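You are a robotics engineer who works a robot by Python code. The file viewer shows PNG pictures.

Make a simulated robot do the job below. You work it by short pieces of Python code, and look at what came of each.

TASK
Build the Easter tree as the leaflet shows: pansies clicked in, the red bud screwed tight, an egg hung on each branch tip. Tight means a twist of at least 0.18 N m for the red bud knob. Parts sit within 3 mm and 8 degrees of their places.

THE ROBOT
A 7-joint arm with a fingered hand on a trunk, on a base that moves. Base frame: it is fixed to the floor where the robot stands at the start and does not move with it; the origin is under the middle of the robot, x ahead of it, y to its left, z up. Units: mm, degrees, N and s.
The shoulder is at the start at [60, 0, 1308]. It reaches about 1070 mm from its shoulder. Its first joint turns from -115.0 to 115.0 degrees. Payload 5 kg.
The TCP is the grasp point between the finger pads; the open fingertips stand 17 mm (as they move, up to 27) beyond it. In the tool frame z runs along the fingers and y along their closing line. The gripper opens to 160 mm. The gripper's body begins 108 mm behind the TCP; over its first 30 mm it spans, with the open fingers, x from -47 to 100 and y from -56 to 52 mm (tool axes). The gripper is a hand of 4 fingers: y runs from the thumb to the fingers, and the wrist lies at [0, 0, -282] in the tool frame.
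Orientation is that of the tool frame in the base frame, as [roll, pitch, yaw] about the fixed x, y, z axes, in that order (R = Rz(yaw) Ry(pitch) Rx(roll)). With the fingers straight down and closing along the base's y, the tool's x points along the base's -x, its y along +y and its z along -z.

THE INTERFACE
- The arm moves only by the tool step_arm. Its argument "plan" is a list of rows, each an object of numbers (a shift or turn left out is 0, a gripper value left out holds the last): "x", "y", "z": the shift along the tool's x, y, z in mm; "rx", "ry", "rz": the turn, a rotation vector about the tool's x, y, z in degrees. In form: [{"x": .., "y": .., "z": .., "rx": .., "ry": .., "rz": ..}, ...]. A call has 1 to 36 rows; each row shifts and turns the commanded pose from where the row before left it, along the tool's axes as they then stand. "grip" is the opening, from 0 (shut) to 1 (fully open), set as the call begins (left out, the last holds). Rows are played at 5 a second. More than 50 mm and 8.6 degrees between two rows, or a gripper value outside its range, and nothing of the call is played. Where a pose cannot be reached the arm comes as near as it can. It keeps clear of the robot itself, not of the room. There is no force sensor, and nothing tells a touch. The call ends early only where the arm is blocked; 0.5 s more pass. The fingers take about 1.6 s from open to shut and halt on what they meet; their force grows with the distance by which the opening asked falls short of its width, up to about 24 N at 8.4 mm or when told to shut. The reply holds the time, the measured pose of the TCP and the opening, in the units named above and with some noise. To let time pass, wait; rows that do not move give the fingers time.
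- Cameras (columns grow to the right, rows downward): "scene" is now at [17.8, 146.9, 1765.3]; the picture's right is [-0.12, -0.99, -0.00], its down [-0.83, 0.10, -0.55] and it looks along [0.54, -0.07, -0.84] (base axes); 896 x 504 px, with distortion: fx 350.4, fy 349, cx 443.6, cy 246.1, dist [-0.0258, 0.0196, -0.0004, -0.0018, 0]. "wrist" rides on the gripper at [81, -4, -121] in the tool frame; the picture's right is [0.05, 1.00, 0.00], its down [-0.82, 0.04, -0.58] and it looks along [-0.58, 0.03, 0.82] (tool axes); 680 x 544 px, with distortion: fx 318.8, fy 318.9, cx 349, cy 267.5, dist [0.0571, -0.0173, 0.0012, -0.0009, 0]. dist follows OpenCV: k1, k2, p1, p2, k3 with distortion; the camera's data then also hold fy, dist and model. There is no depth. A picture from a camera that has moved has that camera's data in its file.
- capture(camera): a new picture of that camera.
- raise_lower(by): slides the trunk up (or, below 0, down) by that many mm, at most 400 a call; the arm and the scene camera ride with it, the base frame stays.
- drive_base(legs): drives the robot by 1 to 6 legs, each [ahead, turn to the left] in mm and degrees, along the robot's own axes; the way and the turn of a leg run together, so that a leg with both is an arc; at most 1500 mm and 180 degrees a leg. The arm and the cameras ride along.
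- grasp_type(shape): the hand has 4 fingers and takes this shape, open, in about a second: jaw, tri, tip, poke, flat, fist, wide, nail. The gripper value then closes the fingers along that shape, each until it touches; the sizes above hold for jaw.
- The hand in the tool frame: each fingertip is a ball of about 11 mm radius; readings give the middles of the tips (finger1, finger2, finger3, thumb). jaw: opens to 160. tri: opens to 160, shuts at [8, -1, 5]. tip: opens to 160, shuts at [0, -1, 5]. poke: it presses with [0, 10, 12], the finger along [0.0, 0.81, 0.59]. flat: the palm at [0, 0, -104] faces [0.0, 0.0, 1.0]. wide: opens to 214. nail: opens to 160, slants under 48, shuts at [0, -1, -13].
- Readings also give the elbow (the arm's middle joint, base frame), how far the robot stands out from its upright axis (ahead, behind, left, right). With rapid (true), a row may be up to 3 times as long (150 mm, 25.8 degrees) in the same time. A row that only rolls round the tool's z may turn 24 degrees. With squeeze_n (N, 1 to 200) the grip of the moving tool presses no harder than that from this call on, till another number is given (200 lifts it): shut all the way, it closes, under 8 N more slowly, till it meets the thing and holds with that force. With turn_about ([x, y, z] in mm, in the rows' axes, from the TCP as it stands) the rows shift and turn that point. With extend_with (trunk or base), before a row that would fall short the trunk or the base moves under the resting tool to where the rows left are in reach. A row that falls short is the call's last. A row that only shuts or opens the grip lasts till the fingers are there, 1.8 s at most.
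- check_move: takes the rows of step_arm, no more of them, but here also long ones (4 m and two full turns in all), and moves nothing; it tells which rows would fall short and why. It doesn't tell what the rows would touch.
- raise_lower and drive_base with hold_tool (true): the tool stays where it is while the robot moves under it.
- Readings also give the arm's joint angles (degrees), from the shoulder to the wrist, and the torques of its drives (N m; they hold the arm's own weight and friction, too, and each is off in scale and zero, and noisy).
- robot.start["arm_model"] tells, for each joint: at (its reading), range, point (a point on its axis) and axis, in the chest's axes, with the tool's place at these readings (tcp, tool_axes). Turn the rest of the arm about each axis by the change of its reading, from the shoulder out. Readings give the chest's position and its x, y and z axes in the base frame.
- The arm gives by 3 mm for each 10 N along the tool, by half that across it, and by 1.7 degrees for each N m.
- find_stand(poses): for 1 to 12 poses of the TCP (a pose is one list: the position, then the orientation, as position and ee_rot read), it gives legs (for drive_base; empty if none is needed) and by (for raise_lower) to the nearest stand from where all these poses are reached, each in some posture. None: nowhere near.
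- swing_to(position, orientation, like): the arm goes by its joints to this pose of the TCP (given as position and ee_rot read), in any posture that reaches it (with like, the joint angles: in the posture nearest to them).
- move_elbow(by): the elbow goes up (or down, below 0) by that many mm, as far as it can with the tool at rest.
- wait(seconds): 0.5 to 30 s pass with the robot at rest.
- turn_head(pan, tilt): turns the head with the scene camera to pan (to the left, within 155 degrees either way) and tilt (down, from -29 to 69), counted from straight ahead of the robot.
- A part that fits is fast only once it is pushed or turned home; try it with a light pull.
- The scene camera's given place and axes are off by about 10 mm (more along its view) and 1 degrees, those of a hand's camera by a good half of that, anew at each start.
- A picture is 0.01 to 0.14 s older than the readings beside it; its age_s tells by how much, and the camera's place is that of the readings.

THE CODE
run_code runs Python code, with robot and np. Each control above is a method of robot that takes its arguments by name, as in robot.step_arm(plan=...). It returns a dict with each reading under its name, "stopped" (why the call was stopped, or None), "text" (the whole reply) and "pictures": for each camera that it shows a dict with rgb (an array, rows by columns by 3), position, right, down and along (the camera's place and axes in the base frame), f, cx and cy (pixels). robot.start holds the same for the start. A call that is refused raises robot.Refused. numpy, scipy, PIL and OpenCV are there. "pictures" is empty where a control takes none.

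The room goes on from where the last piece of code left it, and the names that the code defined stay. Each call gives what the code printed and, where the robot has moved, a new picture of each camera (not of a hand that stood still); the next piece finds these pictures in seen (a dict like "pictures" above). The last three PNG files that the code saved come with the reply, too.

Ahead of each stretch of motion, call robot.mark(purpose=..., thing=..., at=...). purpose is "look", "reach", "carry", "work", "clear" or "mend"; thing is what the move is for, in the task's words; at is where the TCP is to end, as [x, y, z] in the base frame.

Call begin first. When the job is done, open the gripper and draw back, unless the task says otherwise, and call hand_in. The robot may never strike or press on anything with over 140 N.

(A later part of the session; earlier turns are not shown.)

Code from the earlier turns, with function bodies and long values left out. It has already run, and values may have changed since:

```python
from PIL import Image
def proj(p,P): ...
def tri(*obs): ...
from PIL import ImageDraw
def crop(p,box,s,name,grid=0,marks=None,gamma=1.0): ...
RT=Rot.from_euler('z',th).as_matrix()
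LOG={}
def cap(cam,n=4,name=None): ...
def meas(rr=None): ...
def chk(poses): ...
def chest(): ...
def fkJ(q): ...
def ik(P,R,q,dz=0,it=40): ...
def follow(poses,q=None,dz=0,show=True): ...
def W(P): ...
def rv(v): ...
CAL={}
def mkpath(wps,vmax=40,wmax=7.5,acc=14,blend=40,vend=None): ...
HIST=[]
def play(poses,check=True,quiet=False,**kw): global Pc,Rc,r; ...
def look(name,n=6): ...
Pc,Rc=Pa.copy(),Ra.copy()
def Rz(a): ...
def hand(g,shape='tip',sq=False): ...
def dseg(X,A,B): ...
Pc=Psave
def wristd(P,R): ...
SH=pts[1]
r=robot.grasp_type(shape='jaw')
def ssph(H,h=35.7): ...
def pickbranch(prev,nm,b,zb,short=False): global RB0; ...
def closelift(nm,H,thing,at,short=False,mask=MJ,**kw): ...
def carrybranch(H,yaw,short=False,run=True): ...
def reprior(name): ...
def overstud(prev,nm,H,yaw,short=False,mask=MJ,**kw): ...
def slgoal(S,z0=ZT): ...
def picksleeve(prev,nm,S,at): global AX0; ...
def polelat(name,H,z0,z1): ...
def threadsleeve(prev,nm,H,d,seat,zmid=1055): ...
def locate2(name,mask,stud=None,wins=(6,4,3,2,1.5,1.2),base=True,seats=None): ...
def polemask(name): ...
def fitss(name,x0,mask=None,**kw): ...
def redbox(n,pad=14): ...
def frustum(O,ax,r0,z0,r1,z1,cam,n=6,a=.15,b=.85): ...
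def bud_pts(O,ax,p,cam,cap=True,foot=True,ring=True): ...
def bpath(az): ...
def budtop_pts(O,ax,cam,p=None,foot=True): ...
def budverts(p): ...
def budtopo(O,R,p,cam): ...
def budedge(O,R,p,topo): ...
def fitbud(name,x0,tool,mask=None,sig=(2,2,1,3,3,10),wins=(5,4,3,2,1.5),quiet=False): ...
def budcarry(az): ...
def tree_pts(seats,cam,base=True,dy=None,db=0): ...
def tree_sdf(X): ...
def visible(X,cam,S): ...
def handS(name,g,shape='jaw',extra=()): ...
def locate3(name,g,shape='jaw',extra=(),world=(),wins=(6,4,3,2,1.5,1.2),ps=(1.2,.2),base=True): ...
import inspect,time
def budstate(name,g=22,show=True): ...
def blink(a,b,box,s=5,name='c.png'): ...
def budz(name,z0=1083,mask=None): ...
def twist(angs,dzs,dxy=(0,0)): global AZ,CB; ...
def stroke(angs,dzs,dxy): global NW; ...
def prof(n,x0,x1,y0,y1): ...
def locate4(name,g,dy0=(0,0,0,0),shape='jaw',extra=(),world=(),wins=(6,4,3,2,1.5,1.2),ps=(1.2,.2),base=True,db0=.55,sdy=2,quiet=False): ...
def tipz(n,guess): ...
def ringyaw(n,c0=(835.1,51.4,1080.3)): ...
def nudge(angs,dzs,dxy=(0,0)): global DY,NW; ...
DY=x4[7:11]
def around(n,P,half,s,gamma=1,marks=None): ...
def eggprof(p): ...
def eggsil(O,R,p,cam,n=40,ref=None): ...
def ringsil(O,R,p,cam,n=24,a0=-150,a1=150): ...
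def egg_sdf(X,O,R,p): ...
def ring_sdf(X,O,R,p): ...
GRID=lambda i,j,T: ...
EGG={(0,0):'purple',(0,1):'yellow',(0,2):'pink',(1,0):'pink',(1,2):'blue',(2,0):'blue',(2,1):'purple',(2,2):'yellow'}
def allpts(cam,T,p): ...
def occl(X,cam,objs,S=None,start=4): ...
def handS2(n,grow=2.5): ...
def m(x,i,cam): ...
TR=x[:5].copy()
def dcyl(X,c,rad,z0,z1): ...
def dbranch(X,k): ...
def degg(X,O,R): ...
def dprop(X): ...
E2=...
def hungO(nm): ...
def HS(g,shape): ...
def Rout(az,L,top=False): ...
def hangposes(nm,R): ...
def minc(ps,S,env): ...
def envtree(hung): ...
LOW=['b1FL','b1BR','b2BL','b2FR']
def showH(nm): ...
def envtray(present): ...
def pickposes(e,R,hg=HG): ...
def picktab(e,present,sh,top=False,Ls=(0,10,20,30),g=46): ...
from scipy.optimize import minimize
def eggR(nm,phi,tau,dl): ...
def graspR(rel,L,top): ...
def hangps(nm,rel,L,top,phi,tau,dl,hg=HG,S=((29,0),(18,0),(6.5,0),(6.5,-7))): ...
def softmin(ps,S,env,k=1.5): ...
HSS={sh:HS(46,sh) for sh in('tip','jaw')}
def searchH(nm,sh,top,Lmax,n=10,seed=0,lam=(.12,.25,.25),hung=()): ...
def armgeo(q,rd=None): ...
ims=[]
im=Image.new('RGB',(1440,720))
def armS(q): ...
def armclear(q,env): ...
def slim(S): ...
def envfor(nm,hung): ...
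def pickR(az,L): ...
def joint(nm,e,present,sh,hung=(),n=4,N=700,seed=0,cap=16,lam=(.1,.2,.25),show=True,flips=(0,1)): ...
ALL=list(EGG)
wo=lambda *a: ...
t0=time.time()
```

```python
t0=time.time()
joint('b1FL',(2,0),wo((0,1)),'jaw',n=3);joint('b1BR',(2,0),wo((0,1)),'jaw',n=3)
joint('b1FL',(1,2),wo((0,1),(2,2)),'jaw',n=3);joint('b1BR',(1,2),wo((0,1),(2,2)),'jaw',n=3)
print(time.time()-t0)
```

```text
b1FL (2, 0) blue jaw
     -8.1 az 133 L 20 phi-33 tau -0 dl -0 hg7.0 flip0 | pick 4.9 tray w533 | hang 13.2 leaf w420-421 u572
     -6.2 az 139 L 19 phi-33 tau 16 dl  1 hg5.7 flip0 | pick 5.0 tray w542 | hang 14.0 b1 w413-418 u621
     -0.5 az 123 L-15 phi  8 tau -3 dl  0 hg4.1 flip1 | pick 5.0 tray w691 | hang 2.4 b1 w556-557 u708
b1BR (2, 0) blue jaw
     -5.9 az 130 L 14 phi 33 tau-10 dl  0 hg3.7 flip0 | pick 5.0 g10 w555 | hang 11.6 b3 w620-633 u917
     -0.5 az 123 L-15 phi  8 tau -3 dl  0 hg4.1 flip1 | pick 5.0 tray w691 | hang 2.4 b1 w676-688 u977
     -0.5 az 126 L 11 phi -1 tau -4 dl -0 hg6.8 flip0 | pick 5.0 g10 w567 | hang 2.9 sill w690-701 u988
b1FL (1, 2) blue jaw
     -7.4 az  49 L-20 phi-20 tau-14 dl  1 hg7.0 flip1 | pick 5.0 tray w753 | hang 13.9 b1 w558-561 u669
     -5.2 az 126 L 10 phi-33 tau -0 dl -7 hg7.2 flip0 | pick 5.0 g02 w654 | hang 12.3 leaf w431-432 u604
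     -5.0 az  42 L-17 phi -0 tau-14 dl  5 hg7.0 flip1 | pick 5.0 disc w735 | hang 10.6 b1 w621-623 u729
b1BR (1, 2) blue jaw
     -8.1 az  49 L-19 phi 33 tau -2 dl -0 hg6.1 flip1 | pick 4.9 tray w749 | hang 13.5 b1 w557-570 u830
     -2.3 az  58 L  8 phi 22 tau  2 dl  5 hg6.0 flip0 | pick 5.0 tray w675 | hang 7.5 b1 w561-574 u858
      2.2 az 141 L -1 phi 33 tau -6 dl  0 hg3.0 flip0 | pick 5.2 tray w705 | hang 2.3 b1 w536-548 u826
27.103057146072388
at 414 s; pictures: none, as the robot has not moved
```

```python
t0=time.time()
joint('b1FL',(2,0),wo((0,1)),'tip',n=3);joint('b1BR',(1,2),ALL,'tip',n=3);joint('b1BR',(2,0),ALL,'tip',n=3);joint('b1FL',(1,2),wo((0,1),(2,2)),'tip',n=3);joint('b1BR',(1,2),wo((0,1),(2,2)),'tip',n=3)
joint('b2FR',(0,1),ALL,'tip',n=2);joint('b2FR',(2,2),ALL,'tip',n=2)
print(time.time()-t0)
```

```text
b1FL (2, 0) blue tip
    -13.4 az 126 L-30 phi  8 tau -5 dl  3 hg3.0 flip1 | pick 5.0 table w763 | hang 16.0 leaf w518-521 u631
    -12.2 az 241 L-26 phi-33 tau -2 dl -0 hg3.0 flip0 | pick 5.1 g10 w574 | hang 16.0 leaf w510-513 u634
    -11.6 az 139 L 29 phi-30 tau  6 dl -0 hg2.7 flip0 | pick 5.0 table w512 | hang 16.0 leaf w417-418 u562
b1BR (1, 2) blue tip
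    -11.4 az  33 L 32 phi  0 tau  8 dl  0 hg4.0 flip0 | pick 5.0 table w693 | hang 13.4 sill w563-576 u858
    -10.3 az  39 L 36 phi  0 tau 13 dl -7 hg5.9 flip0 | pick 5.2 table w678 | hang 15.9 trunk w549-562 u844
     -7.4 az 320 L-25 phi 11 tau -1 dl  0 hg4.9 flip0 | pick 5.1 rods w610 | hang 9.5 b3 w714-726 u1013
b1BR (2, 0) blue tip
    -11.8 az  33 L 38 phi  2 tau 13 dl  0 hg6.6 flip0 | pick 5.2 table w646 | hang 16.0 sill w547-561 u838
     -7.5 az 225 L 18 phi 21 tau  0 dl -5 hg6.1 flip1 | pick 5.0 g21 w651 | hang 12.1 sill w550-563 u839
     -4.9 az 129 L-25 phi 21 tau -3 dl  1 hg3.3 flip1 | pick 5.0 g21 w740 | hang 7.9 sill w685-697 u986
b1FL (1, 2) blue tip
    -12.9 az 316 L-31 phi 15 tau -1 dl -1 hg3.4 flip0 | pick 5.0 table w592 | hang 14.8 b3 w525-526 u661
     -7.7 az 241 L-11 phi-31 tau-11 dl -0 hg7.0 flip0 | pick 5.1 g02 w667 | hang 14.7 b3 w477-478 u626
     -7.5 az  47 L-21 phi-33 tau-12 dl  8 hg4.0 flip1 | pick 5.0 g02 w754 | hang 15.5 b1 w503-505 u634
b1BR (1, 2) blue tip
    -11.3 az  33 L 30 phi  2 tau  9 dl -0 hg2.9 flip0 | pick 5.0 table w690 | hang 13.5 sill w557-569 u852
     -9.5 az  39 L 38 phi 13 tau 10 dl -0 hg6.9 flip0 | pick 5.3 table w679 | hang 14.4 pansy w555-569 u832
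     -7.4 az 320 L-25 phi 11 tau -1 dl  0 hg4.9 flip0 | pick 5.1 rods w610 | hang 9.5 b3 w714-726 u1013
b2FR (0, 1) yellow tip
    -16.0 az 304 L 26 phi -0 tau  0 dl  0 hg3.0 flip1 | pick 5.9 tray w749 | hang 18.9 b2 w401-419 u709
    -16.0 az 273 L 18 phi -0 tau -0 dl -0 hg3.0 flip1 | pick 6.0 tray w714 | hang 16.4 b4 w375-395 u679
b2FR (2, 2) yellow tip
    -15.0 az 133 L 20 phi  0 tau  0 dl -4 hg3.0 flip0 | pick 5.0 g12 w638 | hang 16.0 b2 w416-436 u727
     -9.9 az  37 L-27 phi 32 tau 14 dl -0 hg2.9 flip1 | pick 5.8 tray w765 | hang 16.0 b2 w439-461 u599
66.14190411567688
at 414 s; pictures: none, as the robot has not moved
```

```python
t0=time.time()
REST=[(0,0),(0,2),(1,0),(2,1)]
for sh in('jaw',):
    joint('b4BL',(2,1),REST,sh,hung=LOW,n=2,cap=20);joint('b4BL',(0,0),REST,sh,hung=LOW,n=2,cap=20)
    joint('b4FR',(0,0),[(0,0),(0,2)],sh,hung=LOW+['b3FL','b3BR'],n=2,cap=20)
    joint('b3BR',(0,2),REST,sh,hung=LOW,n=2,cap=20);joint('b3BR',(1,0),REST,sh,hung=LOW,n=2,cap=20)
    joint('b3FL',(1,0),REST,sh,hung=LOW,n=2,cap=20);joint('b3FL',(0,2),REST,sh,hung=LOW,n=2,cap=20)
print(time.time()-t0)
```

```text
b4BL (2, 1) purple jaw
    -20.0 az 279 L -1 phi -0 tau  0 dl -0 hg3.0 flip1 | pick 5.4 tray w663 | hang 21.3 b4 w640-662 u909
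    -20.0 az 104 L -3 phi -0 tau  0 dl -0 hg3.0 flip0 | pick 6.0 tray w682 | hang 20.1 b4 w631-653 u903
b4BL (0, 0) purple jaw
    -15.3 az 231 L-13 phi -3 tau -0 dl  7 hg3.0 flip0 | pick 5.0 g10 w545 | hang 17.5 b4 w702-723 u970
    -14.9 az 305 L  2 phi 13 tau  0 dl-12 hg3.0 flip1 | pick 5.0 g10 w581 | hang 19.2 b4 w655-676 u942
b4FR (0, 0) purple jaw
    -20.0 az  92 L  0 phi  0 tau -0 dl  0 hg3.0 flip1 | pick 6.0 tray w572 | hang 22.8 b4 w478-499 u774
    -20.0 az 275 L  0 phi -0 tau  0 dl  0 hg3.0 flip0 | pick 5.8 tray w575 | hang 21.7 b3 w480-501 u776
b3BR (0, 2) pink jaw
    -19.5 az 272 L  2 phi -0 tau -3 dl  0 hg3.0 flip1 | pick 5.1 rods w691 | hang 20.0 trunk w608-617 u909
    -19.3 az 103 L  3 phi -0 tau -3 dl  0 hg3.3 flip0 | pick 5.0 tray w670 | hang 20.0 trunk w611-621 u913
b3BR (1, 0) pink jaw
    -15.3 az 130 L 13 phi  0 tau  0 dl -7 hg3.0 flip0 | pick 5.0 tray w537 | hang 17.1 b3 w653-663 u957
    -11.3 az  55 L -2 phi -9 tau-12 dl  6 hg3.1 flip1 | pick 5.1 tray w596 | hang 16.1 b3 w657-666 u960
b3FL (1, 0) pink jaw
    -15.3 az 130 L 13 phi  0 tau  0 dl -7 hg3.0 flip0 | pick 5.0 tray w537 | hang 17.1 b3 w516-517 u728
    -14.7 az 126 L  5 phi -3 tau -0 dl-12 hg3.2 flip0 | pick 5.0 g00 w570 | hang 18.0 b3 w531-533 u758
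b3FL (0, 2) pink jaw
    -19.5 az 272 L  2 phi -0 tau -3 dl  0 hg3.0 flip1 | pick 5.1 rods w691 | hang 20.0 trunk w550-553 u775
    -19.3 az 103 L  3 phi -0 tau -3 dl  0 hg3.3 flip0 | pick 5.0 tray w670 | hang 20.0 trunk w548-550 u771
40.71727967262268
at 414 s; pictures: none, as the robot has not moved
```

```python
def ikb(P,R,br,sw=None):
    Wp=P-282*R[:,2];a=np.degrees(np.arctan2(Wp[1]-SH[1],Wp[0]-SH[0]));best=None
    for j7 in(-120,0,120):
        q=np.array([-a-5,45,-10,90,-140 if br<0 else -40,60*br,j7],float)
        for k in range(4):
            q,e,pts=ik(P,R,q,it=60)
            if k<3: q[2]=-10 if sw is None else sw
        q[[4,5,6]]=(q[[4,5,6]]+180)%360-180
        if e<1 and q[5]*br>0 and q[3]>0: return q
    return q*np.nan
CAND={'Y1':('jaw',(0,1),'b2BL',[283,2,-11,-14,0,3.3],1),'Y1b':('jaw',(2,2),'b2BL',[293,9,-6,-7,0,4],1),
'Y2':('tip',(2,2),'b2FR',[133,20,0,0,-4,3],0),'Y2b':('tip',(0,1),'b2FR',[273,20,0,0,0,3],1),'Y2c':('jaw',(0,1),'b2FR',[276,6,-11,-16,0,5],1),
'B1':('tip',(1,2),'b1BR',[33,32,0,8,0,4],0),'B1j':('jaw',(1,2),'b1BR',[49,-19,33,-2,0,6],1),
'B2':('tip',(2,0),'b1FL',[126,-30,8,-5,3,3],1),'B2b':('tip',(2,0),'b1FL',[139,29,-30,6,0,3],0),'B2j':('jaw',(2,0),'b1FL',[133,20,-33,0,0,7],0),
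'P1':('jaw',(2,1),'b4BL',[279,0,0,0,0,3],1),'P1b':('jaw',(2,1),'b4BL',[99,0,0,0,0,3],0),'P2':('jaw',(0,0),'b4FR',[92,0,0,0,0,3],1),'P2b':('jaw',(0,0),'b4FR',[272,0,0,0,0,3],0),
'K1':('jaw',(0,2),'b3BR',[103,3,0,-3,0,3],0),'K2':('jaw',(1,0),'b3FL',[130,13,0,0,-7,3],0)}
def poses(c):
    sh,e,nm,p,f=c;return pickposes(e,pickR(p[0],p[1]),p[5])[0],hangps(nm,p[0]-90+180*f,p[1],False,p[2],p[3],p[4],p[5])
for k,c in CAND.items():
    pk,hp=poses(c);print(k,c[0],c[1],c[2])
    for br in(-1,1):
        a=ikb(*pk,br);b=ikb(*hp[0],br);print('    ',br,np.round(a).tolist(),np.round(b).tolist(),armclear(b,envtree([])) if np.isfinite(b).all() else '')
```

```text
Y1 jaw (0, 1) b2BL
     -1 [61.0, 67.0, -15.0, 83.0, -146.0, -41.0, -93.0] [-33.0, 80.0, -12.0, 34.0, -153.0, -97.0, -80.0] (11.8, 'wall')
     1 [78.0, 66.0, 9.0, 83.0, -26.0, 40.0, 92.0] [-31.0, 80.0, -5.0, 34.0, -38.0, 97.0, 43.0] (29.7, 'wall')
Y1b jaw (2, 2) b2BL
     -1 [59.0, 86.0, -12.0, 37.0, -144.0, -78.0, -71.0] [-32.0, 81.0, -11.0, 33.0, -151.0, -97.0, -92.0] (7.8, 'wall')
     1 [63.0, 86.0, -1.0, 37.0, -20.0, 78.0, 68.0] [-33.0, 81.0, -14.0, 33.0, -27.0, 97.0, 29.0] (25.0, 'wall')
Y2 tip (2, 2) b2FR
     -1 [77.0, 69.0, 15.0, 83.0, 162.0, -14.0, 84.0] [-14.0, 39.0, -11.0, 128.0, -96.0, -30.0, -47.0] (144.2, 'b4')
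     1 [74.0, 68.0, 11.0, 83.0, -7.0, 14.0, -118.0] [23.0, 43.0, 30.0, 128.0, -5.0, 10.0, -168.0] (129.1, 'b4')
Y2b tip (0, 1) b2FR
     -1 [67.0, 79.0, -12.0, 57.0, -140.0, -78.0, -66.0] [-18.0, 37.0, -9.0, 136.0, -52.0, -21.0, -56.0] (146.9, 'b4')
     1 [73.0, 78.0, 1.0, 57.0, -18.0, 77.0, 77.0] [nan, nan, nan, nan, nan, nan, nan] 
Y2c jaw (0, 1) b2FR
     -1 [62.0, 69.0, -14.0, 78.0, -145.0, -49.0, -82.0] [-13.0, 39.0, -9.0, 132.0, -74.0, -31.0, -34.0] (151.7, 'b4')
     1 [77.0, 68.0, 7.0, 78.0, -22.0, 47.0, 92.0] [nan, nan, nan, nan, nan, nan, nan] 
B1 tip (1, 2) b1BR
     -1 [45.0, 77.0, -16.0, 68.0, 168.0, -48.0, -144.0] [-6.0, 57.0, -9.0, 97.0, -95.0, -38.0, -41.0] (145.5, 'b3')
     1 [42.0, 78.0, -22.0, 68.0, -28.0, 47.0, 7.0] [25.0, 63.0, 31.0, 97.0, -4.0, 17.0, 179.0] (133.9, 'b3')
B1j jaw (1, 2) b1BR
     -1 [72.0, 83.0, -5.0, 45.0, -136.0, -77.0, 154.0] [36.0, 71.0, 35.0, 98.0, -119.0, -21.0, 105.0] (161.3, 'sill')
     1 [71.0, 83.0, -8.0, 45.0, 4.0, 78.0, -71.0] [8.0, 62.0, 0.0, 98.0, 79.0, 51.0, -108.0] (147.0, 'sill')
B2 tip (2, 0) b1FL
     -1 [55.0, 89.0, -6.0, 37.0, -146.0, -101.0, 114.0] [-86.0, 66.0, -42.0, 108.0, -148.0, -19.0, -38.0] (156.3, 'b3')
     1 [54.0, 89.0, -9.0, 37.0, -25.0, 101.0, -129.0] [-59.0, 54.0, -10.0, 108.0, -70.0, 30.0, -156.0] (170.9, 'b3')
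B2b tip (2, 0) b1FL
     -1 [61.0, 61.0, -4.0, 110.0, -35.0, -27.0, -64.0] [-51.0, 60.0, -6.0, 127.0, 39.0, -69.0, -32.0] (139.0, 'figs')
     1 [nan, nan, nan, nan, nan, nan, nan] [-68.0, 64.0, -21.0, 127.0, -179.0, 63.0, 129.0] (138.1, 'figs')
B2j jaw (2, 0) b1FL
     -1 [nan, nan, nan, nan, nan, nan, nan] [-54.0, 57.0, -8.0, 127.0, 38.0, -57.0, -32.0] (164.9, 'figs')
     1 [nan, nan, nan, nan, nan, nan, nan] [-64.0, 59.0, -18.0, 127.0, -175.0, 53.0, 129.0] (160.3, 'figs')
P1 jaw (2, 1) b4BL
     -1 [51.0, 70.0, -15.0, 75.0, -145.0, -45.0, -76.0] [-31.0, 51.0, -12.0, 75.0, -151.0, -64.0, -101.0] (69.0, 'wall')
     1 [66.0, 69.0, 7.0, 75.0, -23.0, 43.0, 103.0] [-24.0, 50.0, 0.0, 75.0, -17.0, 64.0, 52.0] (83.9, 'wall')
P1b jaw (2, 1) b4BL
     -1 [61.0, 69.0, -1.0, 75.0, -168.0, -42.0, 117.0] [-31.0, 51.0, -12.0, 75.0, -151.0, -64.0, -101.0] (69.0, 'wall')
     1 [58.0, 69.0, -5.0, 75.0, -3.0, 42.0, -89.0] [-24.0, 50.0, 0.0, 75.0, -17.0, 64.0, 52.0] (83.9, 'wall')
P2 jaw (0, 0) b4FR
     -1 [72.0, 60.0, 3.0, 98.0, -179.0, -26.0, 116.0] [-30.0, 30.0, -13.0, 117.0, -158.0, -41.0, -108.0] (162.3, 'trunk')
     1 [68.0, 60.0, -2.0, 98.0, -2.0, 26.0, -85.0] [-16.0, 29.0, 3.0, 117.0, -13.0, 40.0, 63.0] (156.6, 'trunk')
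P2b jaw (0, 0) b4FR
     -1 [58.0, 62.0, -15.0, 98.0, -140.0, -29.0, -93.0] [-30.0, 30.0, -13.0, 117.0, -158.0, -41.0, -108.0] (162.3, 'trunk')
     1 [79.0, 61.0, 12.0, 98.0, -33.0, 28.0, 118.0] [-16.0, 29.0, 3.0, 117.0, -13.0, 40.0, 63.0] (156.6, 'trunk')
K1 jaw (0, 2) b3BR
     -1 [74.0, 69.0, 1.0, 75.0, -172.0, -39.0, 102.0] [-21.0, 50.0, -15.0, 87.0, -143.0, -58.0, -39.0] (107.3, 'wall')
     1 [71.0, 69.0, -3.0, 75.0, -5.0, 39.0, -102.0] [-10.0, 49.0, 1.0, 87.0, -9.0, 56.0, 122.0] (89.9, 'wall')
K2 jaw (1, 0) b3FL
     -1 [74.0, 59.0, 9.0, 105.0, 149.0, -6.0, 100.0] [-44.0, 39.0, -9.0, 110.0, 175.0, -29.0, 166.0] (140.2, 'trunk')
     1 [72.0, 59.0, 7.0, 105.0, -14.0, 5.0, -101.0] [-49.0, 40.0, -15.0, 110.0, -11.0, 29.0, -36.0] (156.9, 'trunk')
at 414 s; pictures: none, as the robot has not moved
```

```python
def detail(ps,S,env,names):
    X=np.concatenate([P+S[:,:3]@R.T for P,R in ps]);rad=np.tile(S[:,3],len(ps));o=[]
    for e,f in env.items():
        d=f(X)-rad;i=d.argmin()
        if d[i]<25:o.append((round(float(d[i]),1),e,'pose%d'%(i//len(S)),np.round(S[i%len(S)]).astype(int).tolist()))
    return sorted(o)
def refine(nm,e,present,sh,p,f,hung=(),cap=16,lam=(.1,.2,.25),umax=985,wmax=777,pmin=5):
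    env=envfor(nm,hung);envp=envtray([q for q in present if q!=e]);S=HSS[sh];Sp=S[S[:,2]>-125]
    def parts(p):
        pp=pickposes(e,pickR(p[0],p[1]),p[5]);ps=hangps(nm,p[0]-90+180*f,p[1],False,p[2],p[3],p[4],p[5],S=((28,0),(17,0),(6.5,0),(6.5,-7)));return pp,ps
    def cost(p):
        pp,ps=parts(p);cp=minc(pp[:4],Sp,envp)[0];c=minc(ps,S,env)[0];w=[wristd(*q) for q in ps];Wp=ps[0][0]-282*ps[0][1][:,2]
        return -min(c,cap)+3*max(0,pmin-cp)+lam[0]*abs(p[2])+lam[1]*abs(p[3])+lam[2]*abs(p[4])+max(0,abs(p[2])-33)+max(0,abs(p[3])-16)+max(0,abs(p[4])-12)+.4*abs(p[5]-3)+2*max(0,p[5]-7)+.3*max(0,wristd(*pp[0])-765)+.5*max(0,max(w)-wmax)+.3*max(0,345-min(w))+.5*max(0,Wp[0]-umax)*(Wp[1]>-40)
    p=np.array(p,float)
    for it in range(2): p=minimize(cost,p,method='Nelder-Mead',options=dict(maxfev=350,initial_simplex=p+np.vstack([np.zeros(6),np.diag([3,3,4,3,3,1.5])]))).x
    pp,ps=parts(p);print(nm,e,sh,np.round(p,1).tolist(),'w',round(wristd(*pp[0])),[round(wristd(*q)) for q in ps],'wrist',np.round(ps[0][0]-282*ps[0][1][:,2]));print('  pick',detail(pp,Sp,envp,0)[:4]);print('  hang',detail(ps,S,env,0)[:5]);return p
pY1=refine('b2BL',(0,1),ALL,'jaw',[283,4,-9,-12,0,4],1,lam=(.05,.1,.15))
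pY1b=refine('b2BL',(2,2),wo((1,2)),'jaw',[293,10,-6,-7,0,4],1,lam=(.05,.1,.15))
```

```text
b2BL (0, 1) jaw [282.8, 6.5, -7.7, -11.1, 2.7, 5.4] w 658 [777, 766, 756, 757] wrist [ 975.  219. 1217.]
  pick [(5.0, 'tray', 'pose0', [30, 34, 6, 11]), (5.9, 'g02', 'pose0', [30, 34, 6, 11]), (17.9, 'table', 'pose0', [30, 34, 6, 11])]
  hang [(10.9, 'b4', 'pose2', [-35, 8, -119, 14]), (10.9, 'leaf', 'pose2', [0, -40, -112, 19]), (14.7, 'wall', 'pose0', [92, 12, -135, 10]), (18.9, 'b2', 'pose2', [0, -43, -12, 16])]
b2BL (2, 2) jaw [288.7, 9.1, -5.9, -7.8, -0.5, 4.9] w 764 [777, 766, 756, 757] wrist [ 978.  215. 1217.]
  pick [(5.0, 'tray', 'pose0', [30, 34, 6, 11]), (16.1, 'table', 'pose0', [30, 34, 6, 11]), (21.2, 'disc', 'pose0', [30, 50, -12, 14])]
  hang [(12.0, 'b4', 'pose2', [-35, 8, -119, 14]), (12.0, 'leaf', 'pose3', [8, -42, -137, 14]), (13.0, 'wall', 'pose0', [0, 0, -330, 48]), (19.0, 'b2', 'pose2', [0, -43, -12, 16])]
at 414 s; pictures: none, as the robot has not moved
```

```python
h28=hand(27,'jaw');HSS['jaw']=np.vstack([HS(46,'jaw'),h28['f1'],h28['f3']])
pY1=refine('b2BL',(0,1),ALL,'jaw',[277,6.5,-7.7,-11.1,8,5.4],1,lam=(.05,.1,.1))
RP=pickR(pY1[0],pY1[1]);PP=pickposes((0,1),RP,pY1[5])[0][0];print(PP)
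def toolof(q):
    c,C=chest();p,Rr,J,pts=fkJ(np.array(q,float));return C@p+c,C@Rr
EA=dict(E2);EA.update(envtray(ALL))
def swingcheck(q0_,q1,S,n=21):
    for s in np.linspace(0,1,n):
        q=np.array(q0_)*(1-s)+np.array(q1)*s;P,R=toolof(q);c,k=minc([(P,R)],S,EA);print('%.2f'%s,np.round(P),np.round(R[:,2],2).tolist(),round(c),k,armclear(q,EA))
qa,_,_=ik(Pc+[0,0,70],Rc,r['joint angles']);qb=ikb(PP+[0,0,110],RP,1);print(np.round(qa),np.round(qb))
swingcheck(qa,qb,HSS['jaw'],15)
```

```text
b2BL (0, 1) jaw [276.1, 8.4, -4.0, -9.4, 10.9, 6.4] w 666 [777, 766, 756, 757] wrist [ 979.  213. 1219.]
  pick [(5.0, 'tray', 'pose0', [30, 34, 6, 11]), (5.7, 'g02', 'pose0', [30, 24, 6, 11]), (14.7, 'g00', 'pose0', [-30, 24, 6, 11]), (17.9, 'table', 'pose0', [30, 34, 6, 11])]
  hang [(11.6, 'b4', 'pose2', [-35, 8, -119, 14]), (11.6, 'wall', 'pose0', [0, 0, -330, 48]), (12.0, 'leaf', 'pose2', [0, -40, -112, 19]), (18.6, 'b2', 'pose1', [-30, 24, 6, 11])]
[ 499.9 -728.6  838.8]
[ -60.   40.  -54.   94. -124.  -76.  -52.] [ 73.  56.   2.  81. -17.  60.  83.]
0.00 [ 834.   54. 1171.] [-0.0, 0.0, -1.0] 36 trunk (154.2, 'wall')
0.07 [ 901.   37. 1156.] [0.13, 0.15, -0.98] 15 trunk (136.5, 'wall')
0.14 [ 971.   -5. 1151.] [0.3, 0.22, -0.93] 27 wall (144.1, 'wall')
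0.21 [1033.  -74. 1151.] [0.47, 0.22, -0.86] 40 wall (176.3, 'wall')
0.29 [1080. -168. 1153.] [0.61, 0.13, -0.78] 6 wall (172.3, 'wall')
0.36 [1102. -281. 1153.] [0.7, -0.02, -0.71] -6 wall (176.2, 'wall')
0.43 [1093. -405. 1148.] [0.72, -0.21, -0.66] -11 wall (189.2, 'wall')
0.50 [1053. -528. 1135.] [0.65, -0.4, -0.65] 22 wall (208.8, 'wall')
0.57 [ 982. -636. 1113.] [0.51, -0.55, -0.66] 91 wall (237.6, 'wall')
0.64 [ 890. -721. 1084.] [0.32, -0.63, -0.71] 118 sill (273.5, 'wall')
0.71 [ 787. -773. 1049.] [0.12, -0.61, -0.78] 181 sill (314.8, 'wall')
0.79 [ 687. -794. 1013.] [-0.05, -0.5, -0.87] 118 g22 (324.8, 'g20')
0.86 [ 601. -786.  981.] [-0.15, -0.31, -0.94] 77 rods (303.2, 'rods')
0.93 [ 538. -760.  958.] [-0.14, -0.08, -0.99] 71 g02 (261.8, 'rods')
1.00 [ 500. -729.  949.] [-0.02, 0.14, -0.99] 60 g02 (237.8, 'rods')
at 414 s; pictures: none, as the robot has not moved
```

```python
PB=PP+[0,0,95];qb=ikb(PB,RP,1)
def swingeval(qa,qb,S,n=17):
    ps=[toolof(qa*(1-s)+qb*s) for s in np.linspace(0,1,n)];c,k=minc(ps[:-1],S,EA);X=np.array([p[0] for p in ps]);return c,k,np.linalg.norm(np.diff(X,axis=0),axis=1).sum(),dseg(X,X[0],X[-1]).max()
res=[]
for A in [(700,-150,1150),(650,-200,1120),(620,-280,1080),(650,-330,1080),(600,-380,1030),(560,-450,1000),(600,-450,1030),(640,-420,1060),(560,-520,990)]:
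    for ln in(0,12,24):
        a=np.degrees(np.arctan2(A[1]-SH[1],A[0]-SH[0]));RA=Rz(a)@rv([0,-ln,0])@Rz(-a)@Rout(305,0)
        q=follow([(Pc+[0,0,60],Rc),(np.array(A,float),RA)],show=False);q2=ikb(np.array(A,float),RA,-1,-25)
        c,k,Ln,dev=swingeval(q2,qb,HSS['jaw']);print(A,ln,round(wristd(np.array(A),RA)),np.round(q).tolist(),np.round(q2).tolist(),round(c),k,'len',round(Ln+np.linalg.norm(np.array(A)-Pc)),'dev',round(dev))
```

```text
(700, -150, 1150) 0 413 [-69.0, 25.0, -77.0, 128.0, -131.0, -60.0, -48.0] [-27.0, 9.0, -27.0, 128.0, -161.0, -52.0, -25.0] 61 g02 len 1368 dev 352
(700, -150, 1150) 12 356 [-85.0, 18.0, -91.0, 138.0, -135.0, -41.0, -55.0] [-28.0, 1.0, -27.0, 138.0, -170.0, -34.0, -25.0] 64 g02 len 1299 dev 325
(700, -150, 1150) 24 297 [-110.0, 12.0, -112.0, 147.0, -131.0, -21.0, -69.0] [-26.0, -5.0, -24.0, 147.0, 176.0, -15.0, -21.0] 64 g10 len 1183 dev 293
(650, -200, 1120) 0 359 [-67.0, 23.0, -81.0, 137.0, -133.0, -51.0, -60.0] [-20.0, 6.0, -27.0, 137.0, -164.0, -44.0, -34.0] 60 g02 len 1316 dev 318
(650, -200, 1120) 12 301 [-87.0, 15.0, -98.0, 146.0, -136.0, -32.0, -67.0] [-20.0, -2.0, -27.0, 146.0, -175.0, -27.0, -33.0] 63 g02 len 1254 dev 293
(650, -200, 1120) 24 242 [-121.0, 10.0, -129.0, 156.0, -125.0, -12.0, -89.0] [-8.0, -6.0, -14.0, 156.0, 169.0, -8.0, -27.0] 64 g10 len 1158 dev 269
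(620, -280, 1080) 0 340 [-45.0, 26.0, -71.0, 140.0, -127.0, -45.0, -83.0] [-5.0, 11.0, -27.0, 140.0, -161.0, -35.0, -56.0] 56 g01 len 1222 dev 255
(620, -280, 1080) 12 281 [-51.0, 14.0, -75.0, 150.0, -129.0, -23.0, -93.0] [-6.0, 5.0, -27.0, 150.0, -167.0, -17.0, -60.0] 57 g01 len 1151 dev 222
Traceback (most recent call last):
  File "code261", line 9, in <module>
    c,k,Ln,dev=swingeval(q2,qb,HSS['jaw']);print(A,ln,round(wristd(np.array(A),RA)),np.round(q).tolist(),np.round(q2).tolist(),round(c),k,'len',round(Ln+np.linalg.norm(np.array(A)-Pc)),'dev',round(dev))
                                                                                                                               ~~~~~^^^
ValueError: cannot convert float NaN to integer
at 414 s; pictures: none, as the robot has not moved
```

```python
for A in [(650,-330,1080),(600,-380,1030),(560,-450,1000),(600,-450,1030),(640,-420,1060),(560,-520,990),(560,-560,990)]:
    for ln in(0,12,24):
        a=np.degrees(np.arctan2(A[1]-SH[1],A[0]-SH[0]));RA=Rz(a)@rv([0,-ln,0])@Rz(-a)@Rout(300,0)
        q=follow([(Pc+[0,0,60],Rc),(np.array(A,float),RA)],show=False);q2=ikb(np.array(A,float),RA,-1,-25)
        s=''
        for qq in(q,q2):
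            if np.isfinite(qq).all(): c,k,Ln,dev=swingeval(qq,qb,HSS['jaw']);s+=' %s c%d %s len%d dev%d'%(np.round(qq).astype(int).tolist(),c,k,Ln+np.linalg.norm(np.array(A)-Pc),dev)
        print(A,ln,round(wristd(np.array(A),RA)),s)
```

```text
(650, -330, 1080) 0 386  [-33, 32, -67, 133, -121, -51, -83] c43 g01 len1164 dev224 [1, 17, -27, 133, -156, -39, -59] c53 g01 len1219 dev247
(650, -330, 1080) 12 327  [-36, 22, -67, 142, -120, -30, -97] c49 g01 len1092 dev197 [0, 11, -28, 142, -158, -20, -67] c54 g01 len1135 dev209
(650, -330, 1080) 24 270  [-7, 8, -34, 151, -63, -6, -168] c54 g02 len925 dev94 [6, 7, -21, 151, -50, -4, 177] c54 g01 len910 dev77
(600, -380, 1030) 0 366  [-16, 36, -59, 136, -113, -44, -104] c38 g01 len1083 dev156 [12, 23, -27, 136, -149, -30, -81] c46 g01 len1135 dev178
(600, -380, 1030) 12 307  [-9, 24, -49, 145, -101, -21, -130] c47 g02 len978 dev111 [16, 18, -21, 145, -131, -10, -109] c50 g01 len1004 dev117
(600, -380, 1030) 24 252  [59, 18, 23, 154, -162, 18, -96] c52 g01 len967 dev75 [15, 17, -22, 154, -18, -18, 142] c45 g01 len886 dev42
(560, -450, 1000) 0 384  [1, 41, -54, 133, -108, -43, -121] c31 g01 len1070 dev103 [26, 29, -25, 133, -143, -27, -99] c42 g01 len1117 dev125
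(560, -450, 1000) 12 326  [10, 30, -41, 142, -88, -21, -153] c44 g01 len948 dev57 [42, 24, -8, 142, -126, -4, -130] c47 g01 len977 dev63
(560, -450, 1000) 24 274  [65, 25, 16, 151, -169, 23, -104] c47 g01 len1005 dev83 [28, 26, -21, 151, -16, -24, 133] c39 g10 len879 dev17
(600, -450, 1030) 0 411  [-5, 40, -57, 128, -113, -49, -108] c34 g01 len1122 dev150 [21, 27, -26, 128, -147, -34, -87] c44 g01 len1172 dev175
(600, -450, 1030) 12 352  [-1, 30, -50, 138, -104, -27, -130] c43 g01 len1018 dev110 [24, 22, -23, 138, -135, -14, -109] c47 g01 len1053 dev122
(600, -450, 1030) 24 297  [68, 21, 24, 147, -149, 15, -117] c50 g01 len963 dev62 [24, 21, -22, 147, -29, -14, 145] c48 g01 len877 dev27
(640, -420, 1060) 0 423  [-14, 38, -61, 126, -116, -53, -96] c39 g01 len1160 dev190 [14, 24, -27, 126, -151, -39, -74] c48 g01 len1211 dev215
(640, -420, 1060) 12 364  [-14, 28, -58, 136, -112, -32, -113] c44 g01 len1069 dev155 [13, 18, -26, 136, -146, -20, -89] c49 g01 len1110 dev170
(640, -420, 1060) 24 307  [4, 17, -35, 145, -64, -12, -175] c49 g02 len913 dev72 [19, 15, -20, 145, -50, -7, 168] c53 g01 len895 dev53
(560, -520, 990) 0 440  [10, 47, -52, 123, -107, -48, -122] c28 g01 len1123 dev103 [34, 35, -24, 123, -142, -32, -103] c39 g01 len1167 dev128
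(560, -520, 990) 12 382  [17, 37, -42, 133, -94, -27, -149] c37 g01 len1003 dev60 [42, 30, -14, 133, -128, -10, -129] c43 g01 len1036 dev73
(560, -520, 990) 24 329  [73, 30, 19, 142, -157, 19, -122] c44 g01 len1007 dev80 [35, 30, -21, 142, -26, -20, 136] c42 g10 len872 dev7
(560, -560, 990) 0 473  [15, 50, -52, 117, -107, -51, -121] c21 rods len1167 dev114 [37, 38, -24, 117, -142, -36, -103] c37 rods len1209 dev140
(560, -560, 990) 12 415  [19, 41, -43, 128, -97, -30, -145] c34 g01 len1050 dev71 [42, 33, -17, 128, -131, -15, -125] c41 g01 len1085 dev89
(560, -560, 990) 24 362  [76, 32, 19, 137, -148, 16, -133] c44 g01 len1012 dev77 [39, 32, -20, 137, -35, -17, 141] c45 g01 len875 dev9
at 414 s; pictures: none, as the robot has not moved
```

```python
A=np.array([560,-500,1020.]);a=np.degrees(np.arctan2(A[1]-SH[1],A[0]-SH[0]));RA=Rz(a)@rv([0,-14,0])@Rz(-a)@Rout(290,0)
P0=Pc.copy()
ps=[(P0+[0,0,1],Rc)]+mkpath([(P0+[0,0,75],Rc,35),(np.array([700,-220,1150.]),Rz(-10)@rv([0,-6,0])@Rz(10)@Rout(320,0),150),(A,RA)],vmax=48,wmax=8,acc=14)
print(len(ps),chk(ps));S46=HS(46,'jaw')
print([ (round(c),k) for c,k in [minc([p],S46,EA) for p in ps]])
robot.mark(purpose='clear',thing='red bud',at=W(P0+[0,0,75]))
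```

```text
20 every row is in reach
[(6, 'trunk'), (6, 'trunk'), (6, 'trunk'), (30, 'trunk'), (34, 'trunk'), (48, 'trunk'), (81, 'b4'), (102, 'b4'), (133, 'b4'), (168, 'b4'), (201, 'b4'), (215, 'figs'), (208, 'figs'), (205, 'figs'), (211, 'figs'), (224, 'figs'), (210, 'g10'), (192, 'g10'), (182, 'g10'), (178, 'g10')]
at 414 s; pictures: scene, wrist
```

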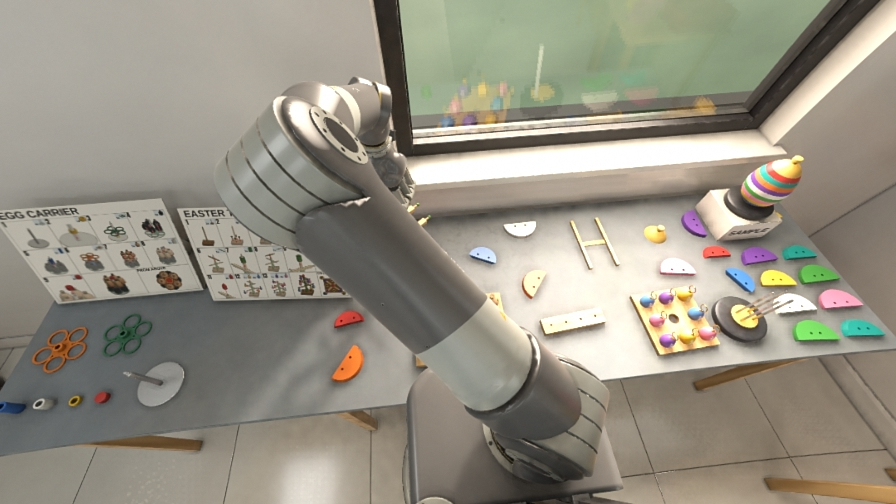

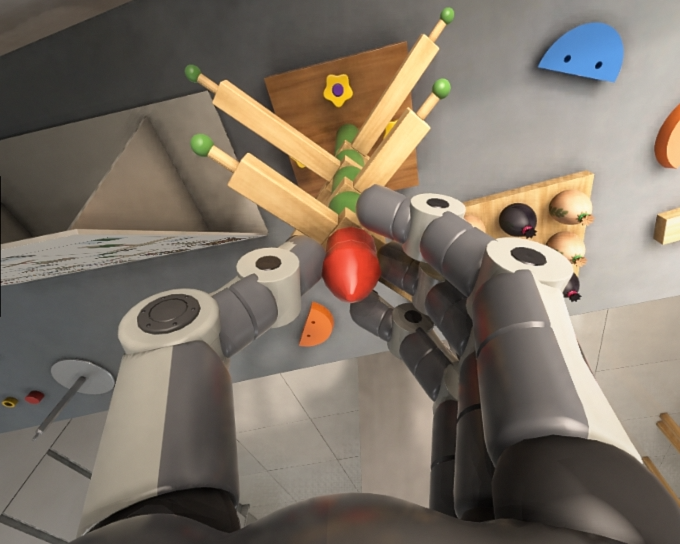

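```python
ps=[(P0+[0,0,.3],Rc),(P0+[0,0,1.5],Rc)]
Pc_=Pc.copy();Pc=P0+[0,0,1.5];ps+=mkpath([(P0+[0,0,56],Rc)],vmax=30,acc=14,vend=16);Pc=Pc_
play(ps,grip=46/160,squeeze_n=5)
look('W167');x4,uv=locate4('W167',46,DY,extra=());print('ring',[float(a) for a in ringyaw('W167')])
crop(CAL['W167'],(200,0,500,300),3,'a.png',marks=uv)
robot.mark(purpose='reach',thing='yellow egg',at=W(PP))
ps=mkpath([(np.array([720,-190,1165.]),Rz(-10)@rv([0,-6,0])@Rz(10)@Rout(322,0),170),(A,RA)],vmax=48,wmax=8,acc=16,vend=14)
print([ (round(c),k) for c,k in [minc([p],S46,EA) for p in ps]][:6])
play(ps)
```

```text
t 416.0 6 rows; cmd [ 834.    54.5 1157.1] err [ 0.1  2.3 -1.9] [0.0, -0.0, 0.0] open 45.7 q [-59.6, 40.7, -53.3, 94.4, -123.3, -74.8, -52.5] tips [-0.3, 34.5, 6.2] [0.4, -34.7, 4.3]
W167 cam [0.95, 0.19, 1.77, -0.11, 0.02, 0.31, 0.91, -0.99, -1.57, -2.57, -3.9] [(307, 351, 0.25)]
ring [27.0, -13.3, 0.0, 0.0, 4.0, 3.5]
[(23, 'trunk'), (20, 'trunk'), (26, 'trunk'), (61, 'trunk'), (89, 'b4'), (117, 'b4')]
t 419.7 17 rows; cmd [ 560. -500. 1020.] err [-0.2 -1.8 -1.9] [0.19, 0.27, 0.05] open 45.7 q [0.2, 39.6, -58.3, 137.5, -85.5, -36.5, -137.7] tips [-0.3, 34.5, 6.2] [0.4, -34.7, 4.3]
at 420 s; pictures: scene, wrist, a.png
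```

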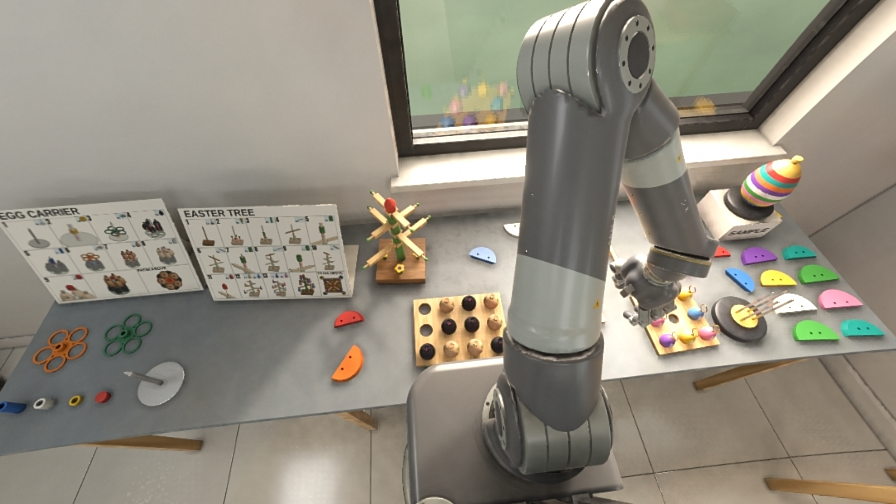

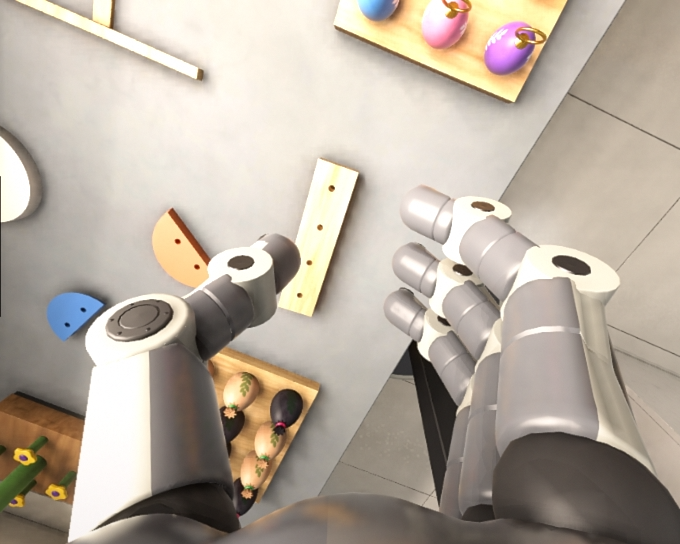

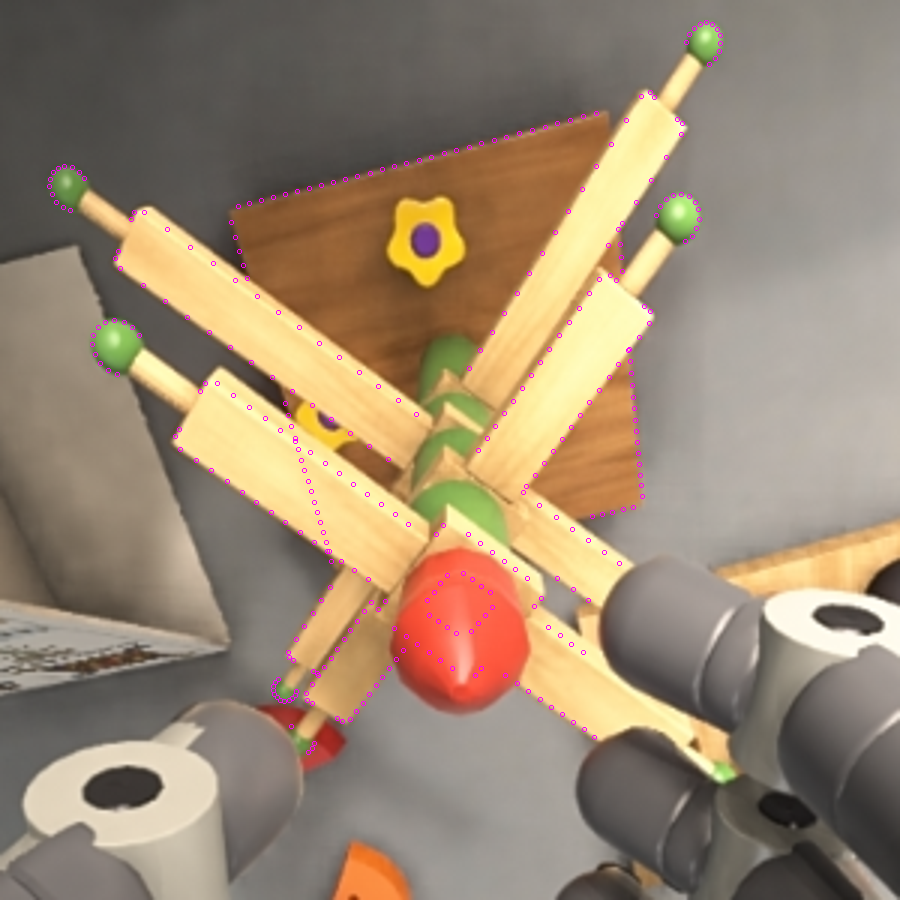

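```python
look('W168');p=cap('scene',6,'S10');PB=PP+[0,0,105];qb=ikb(PB,RP,1);qa=np.array(r['joint angles']);print(np.round(qb))
swingcheck(qa,qb,S46,13)
P,R=meas();h=hand(46,'jaw');crop(p,(590,220,740,350),8,'a.png',gamma=.7)
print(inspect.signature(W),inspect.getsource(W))
```

```text
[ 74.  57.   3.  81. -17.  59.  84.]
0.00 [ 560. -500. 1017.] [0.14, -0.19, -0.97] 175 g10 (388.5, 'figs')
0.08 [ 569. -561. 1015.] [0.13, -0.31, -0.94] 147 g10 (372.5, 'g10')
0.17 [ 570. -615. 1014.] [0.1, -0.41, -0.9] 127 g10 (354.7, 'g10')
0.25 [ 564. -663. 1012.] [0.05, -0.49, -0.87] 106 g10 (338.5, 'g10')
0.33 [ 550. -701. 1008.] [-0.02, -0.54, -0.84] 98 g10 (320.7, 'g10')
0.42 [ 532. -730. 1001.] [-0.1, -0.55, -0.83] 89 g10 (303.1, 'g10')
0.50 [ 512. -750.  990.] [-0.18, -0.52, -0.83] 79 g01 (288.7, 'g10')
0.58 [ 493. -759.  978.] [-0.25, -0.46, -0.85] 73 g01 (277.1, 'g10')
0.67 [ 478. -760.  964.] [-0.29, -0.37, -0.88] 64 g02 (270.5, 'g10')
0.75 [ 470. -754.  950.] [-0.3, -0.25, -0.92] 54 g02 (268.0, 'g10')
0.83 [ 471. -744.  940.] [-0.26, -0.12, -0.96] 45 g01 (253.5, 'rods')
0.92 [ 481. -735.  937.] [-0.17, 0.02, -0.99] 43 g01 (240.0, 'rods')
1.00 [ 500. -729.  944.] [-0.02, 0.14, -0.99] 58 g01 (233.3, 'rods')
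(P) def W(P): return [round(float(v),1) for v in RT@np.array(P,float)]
at 420 s; pictures: a.png
```

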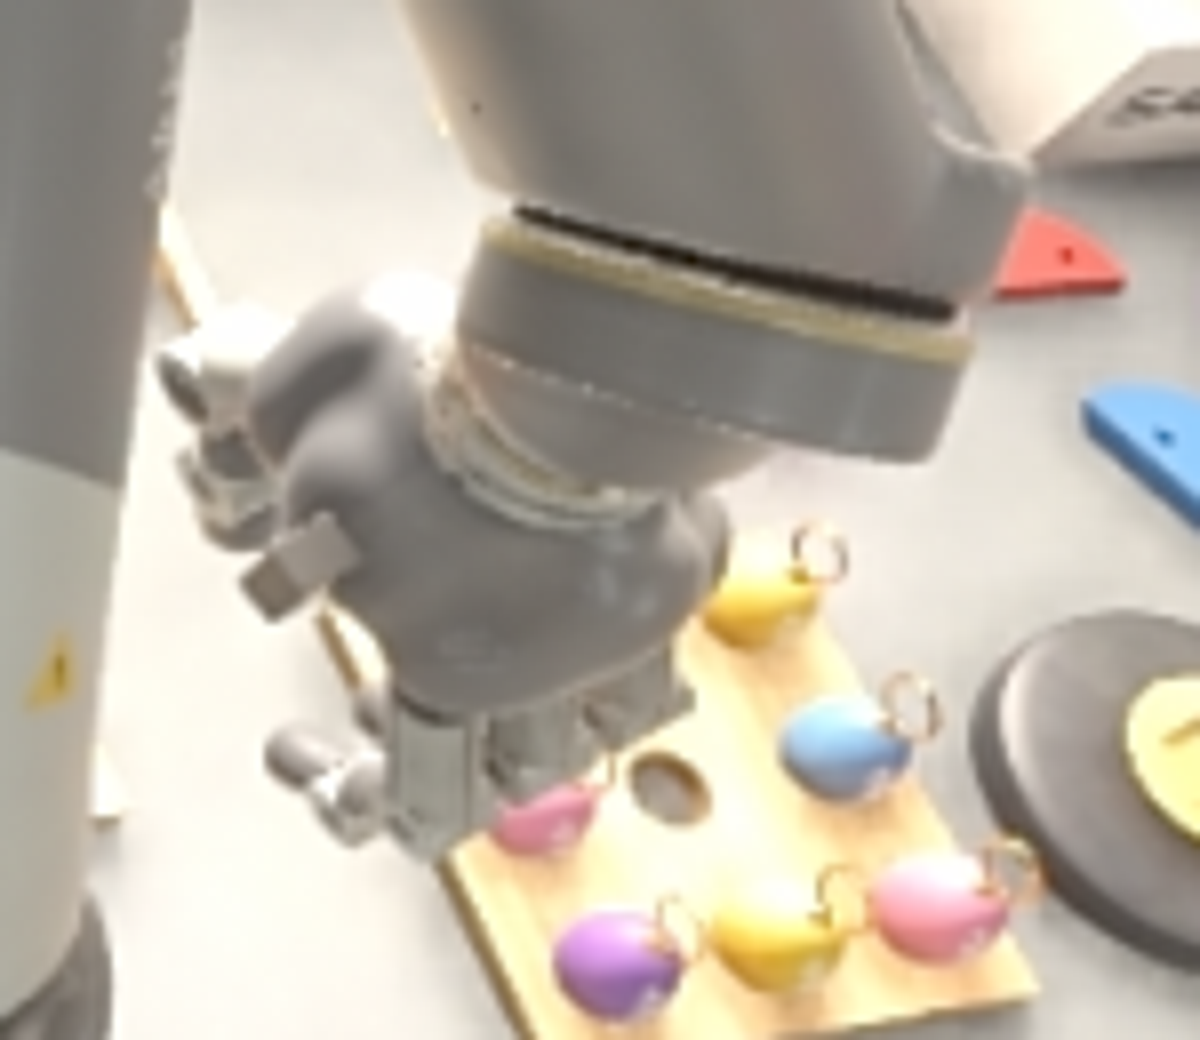

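```python
def intoolcam(n):
    p=LOG[n];c=CAL['S2'];P,R=meas(p['read']);q=dict(c);q['position']=R.T@(c['position']-P)
    for k in('right','down','along'): q[k]=R.T@c[k]
    return q
p=LOG['S9'];P,R=meas(p['read']);uv=np.ravel(proj(CAL['S2'],(P+R@[30,0,-150])[None]));b=(int(uv[0]-70),int(uv[1]-70));print(b)
s9=(b[0]+540/5-.5,b[1]+266/5-.5)
print(tri((intoolcam('S9'),*s9),(intoolcam('S10'),622.6,293.2)))
print('cam end',tri((intoolcam('S9'),b[0]+245/5-.5,b[1]+470/5-.5),(intoolcam('S3'),400,150)) )
c=intoolcam('S10');h=hand(46,'jaw');crop(LOG['S10'],(590,220,740,350),8,'a.png',gamma=.7,marks=proj(c,np.array([[x,y,z] for x in(-47,) for y in(-56,-28,0,26,52) for z in(-108,-138,-167)])))
crop(LOG['S9'],(300,120,420,240),9,'b.png',gamma=.7,marks=proj(intoolcam('S9'),np.array([[x,y,z] for x in(-47,) for y in(-56,-28,0,26,52) for z in(-108,-138,-167)]+[[81,-4,-121],[100,-4,-138]])))
```

```text
(273, 108)
(array([ -63.4,   -0.3, -128.8]), [0.9, 0.9])
cam end (array([  82.4,   18.4, -105.4]), [1.7, 1.7])
at 420 s; pictures: a.png, b.png
```

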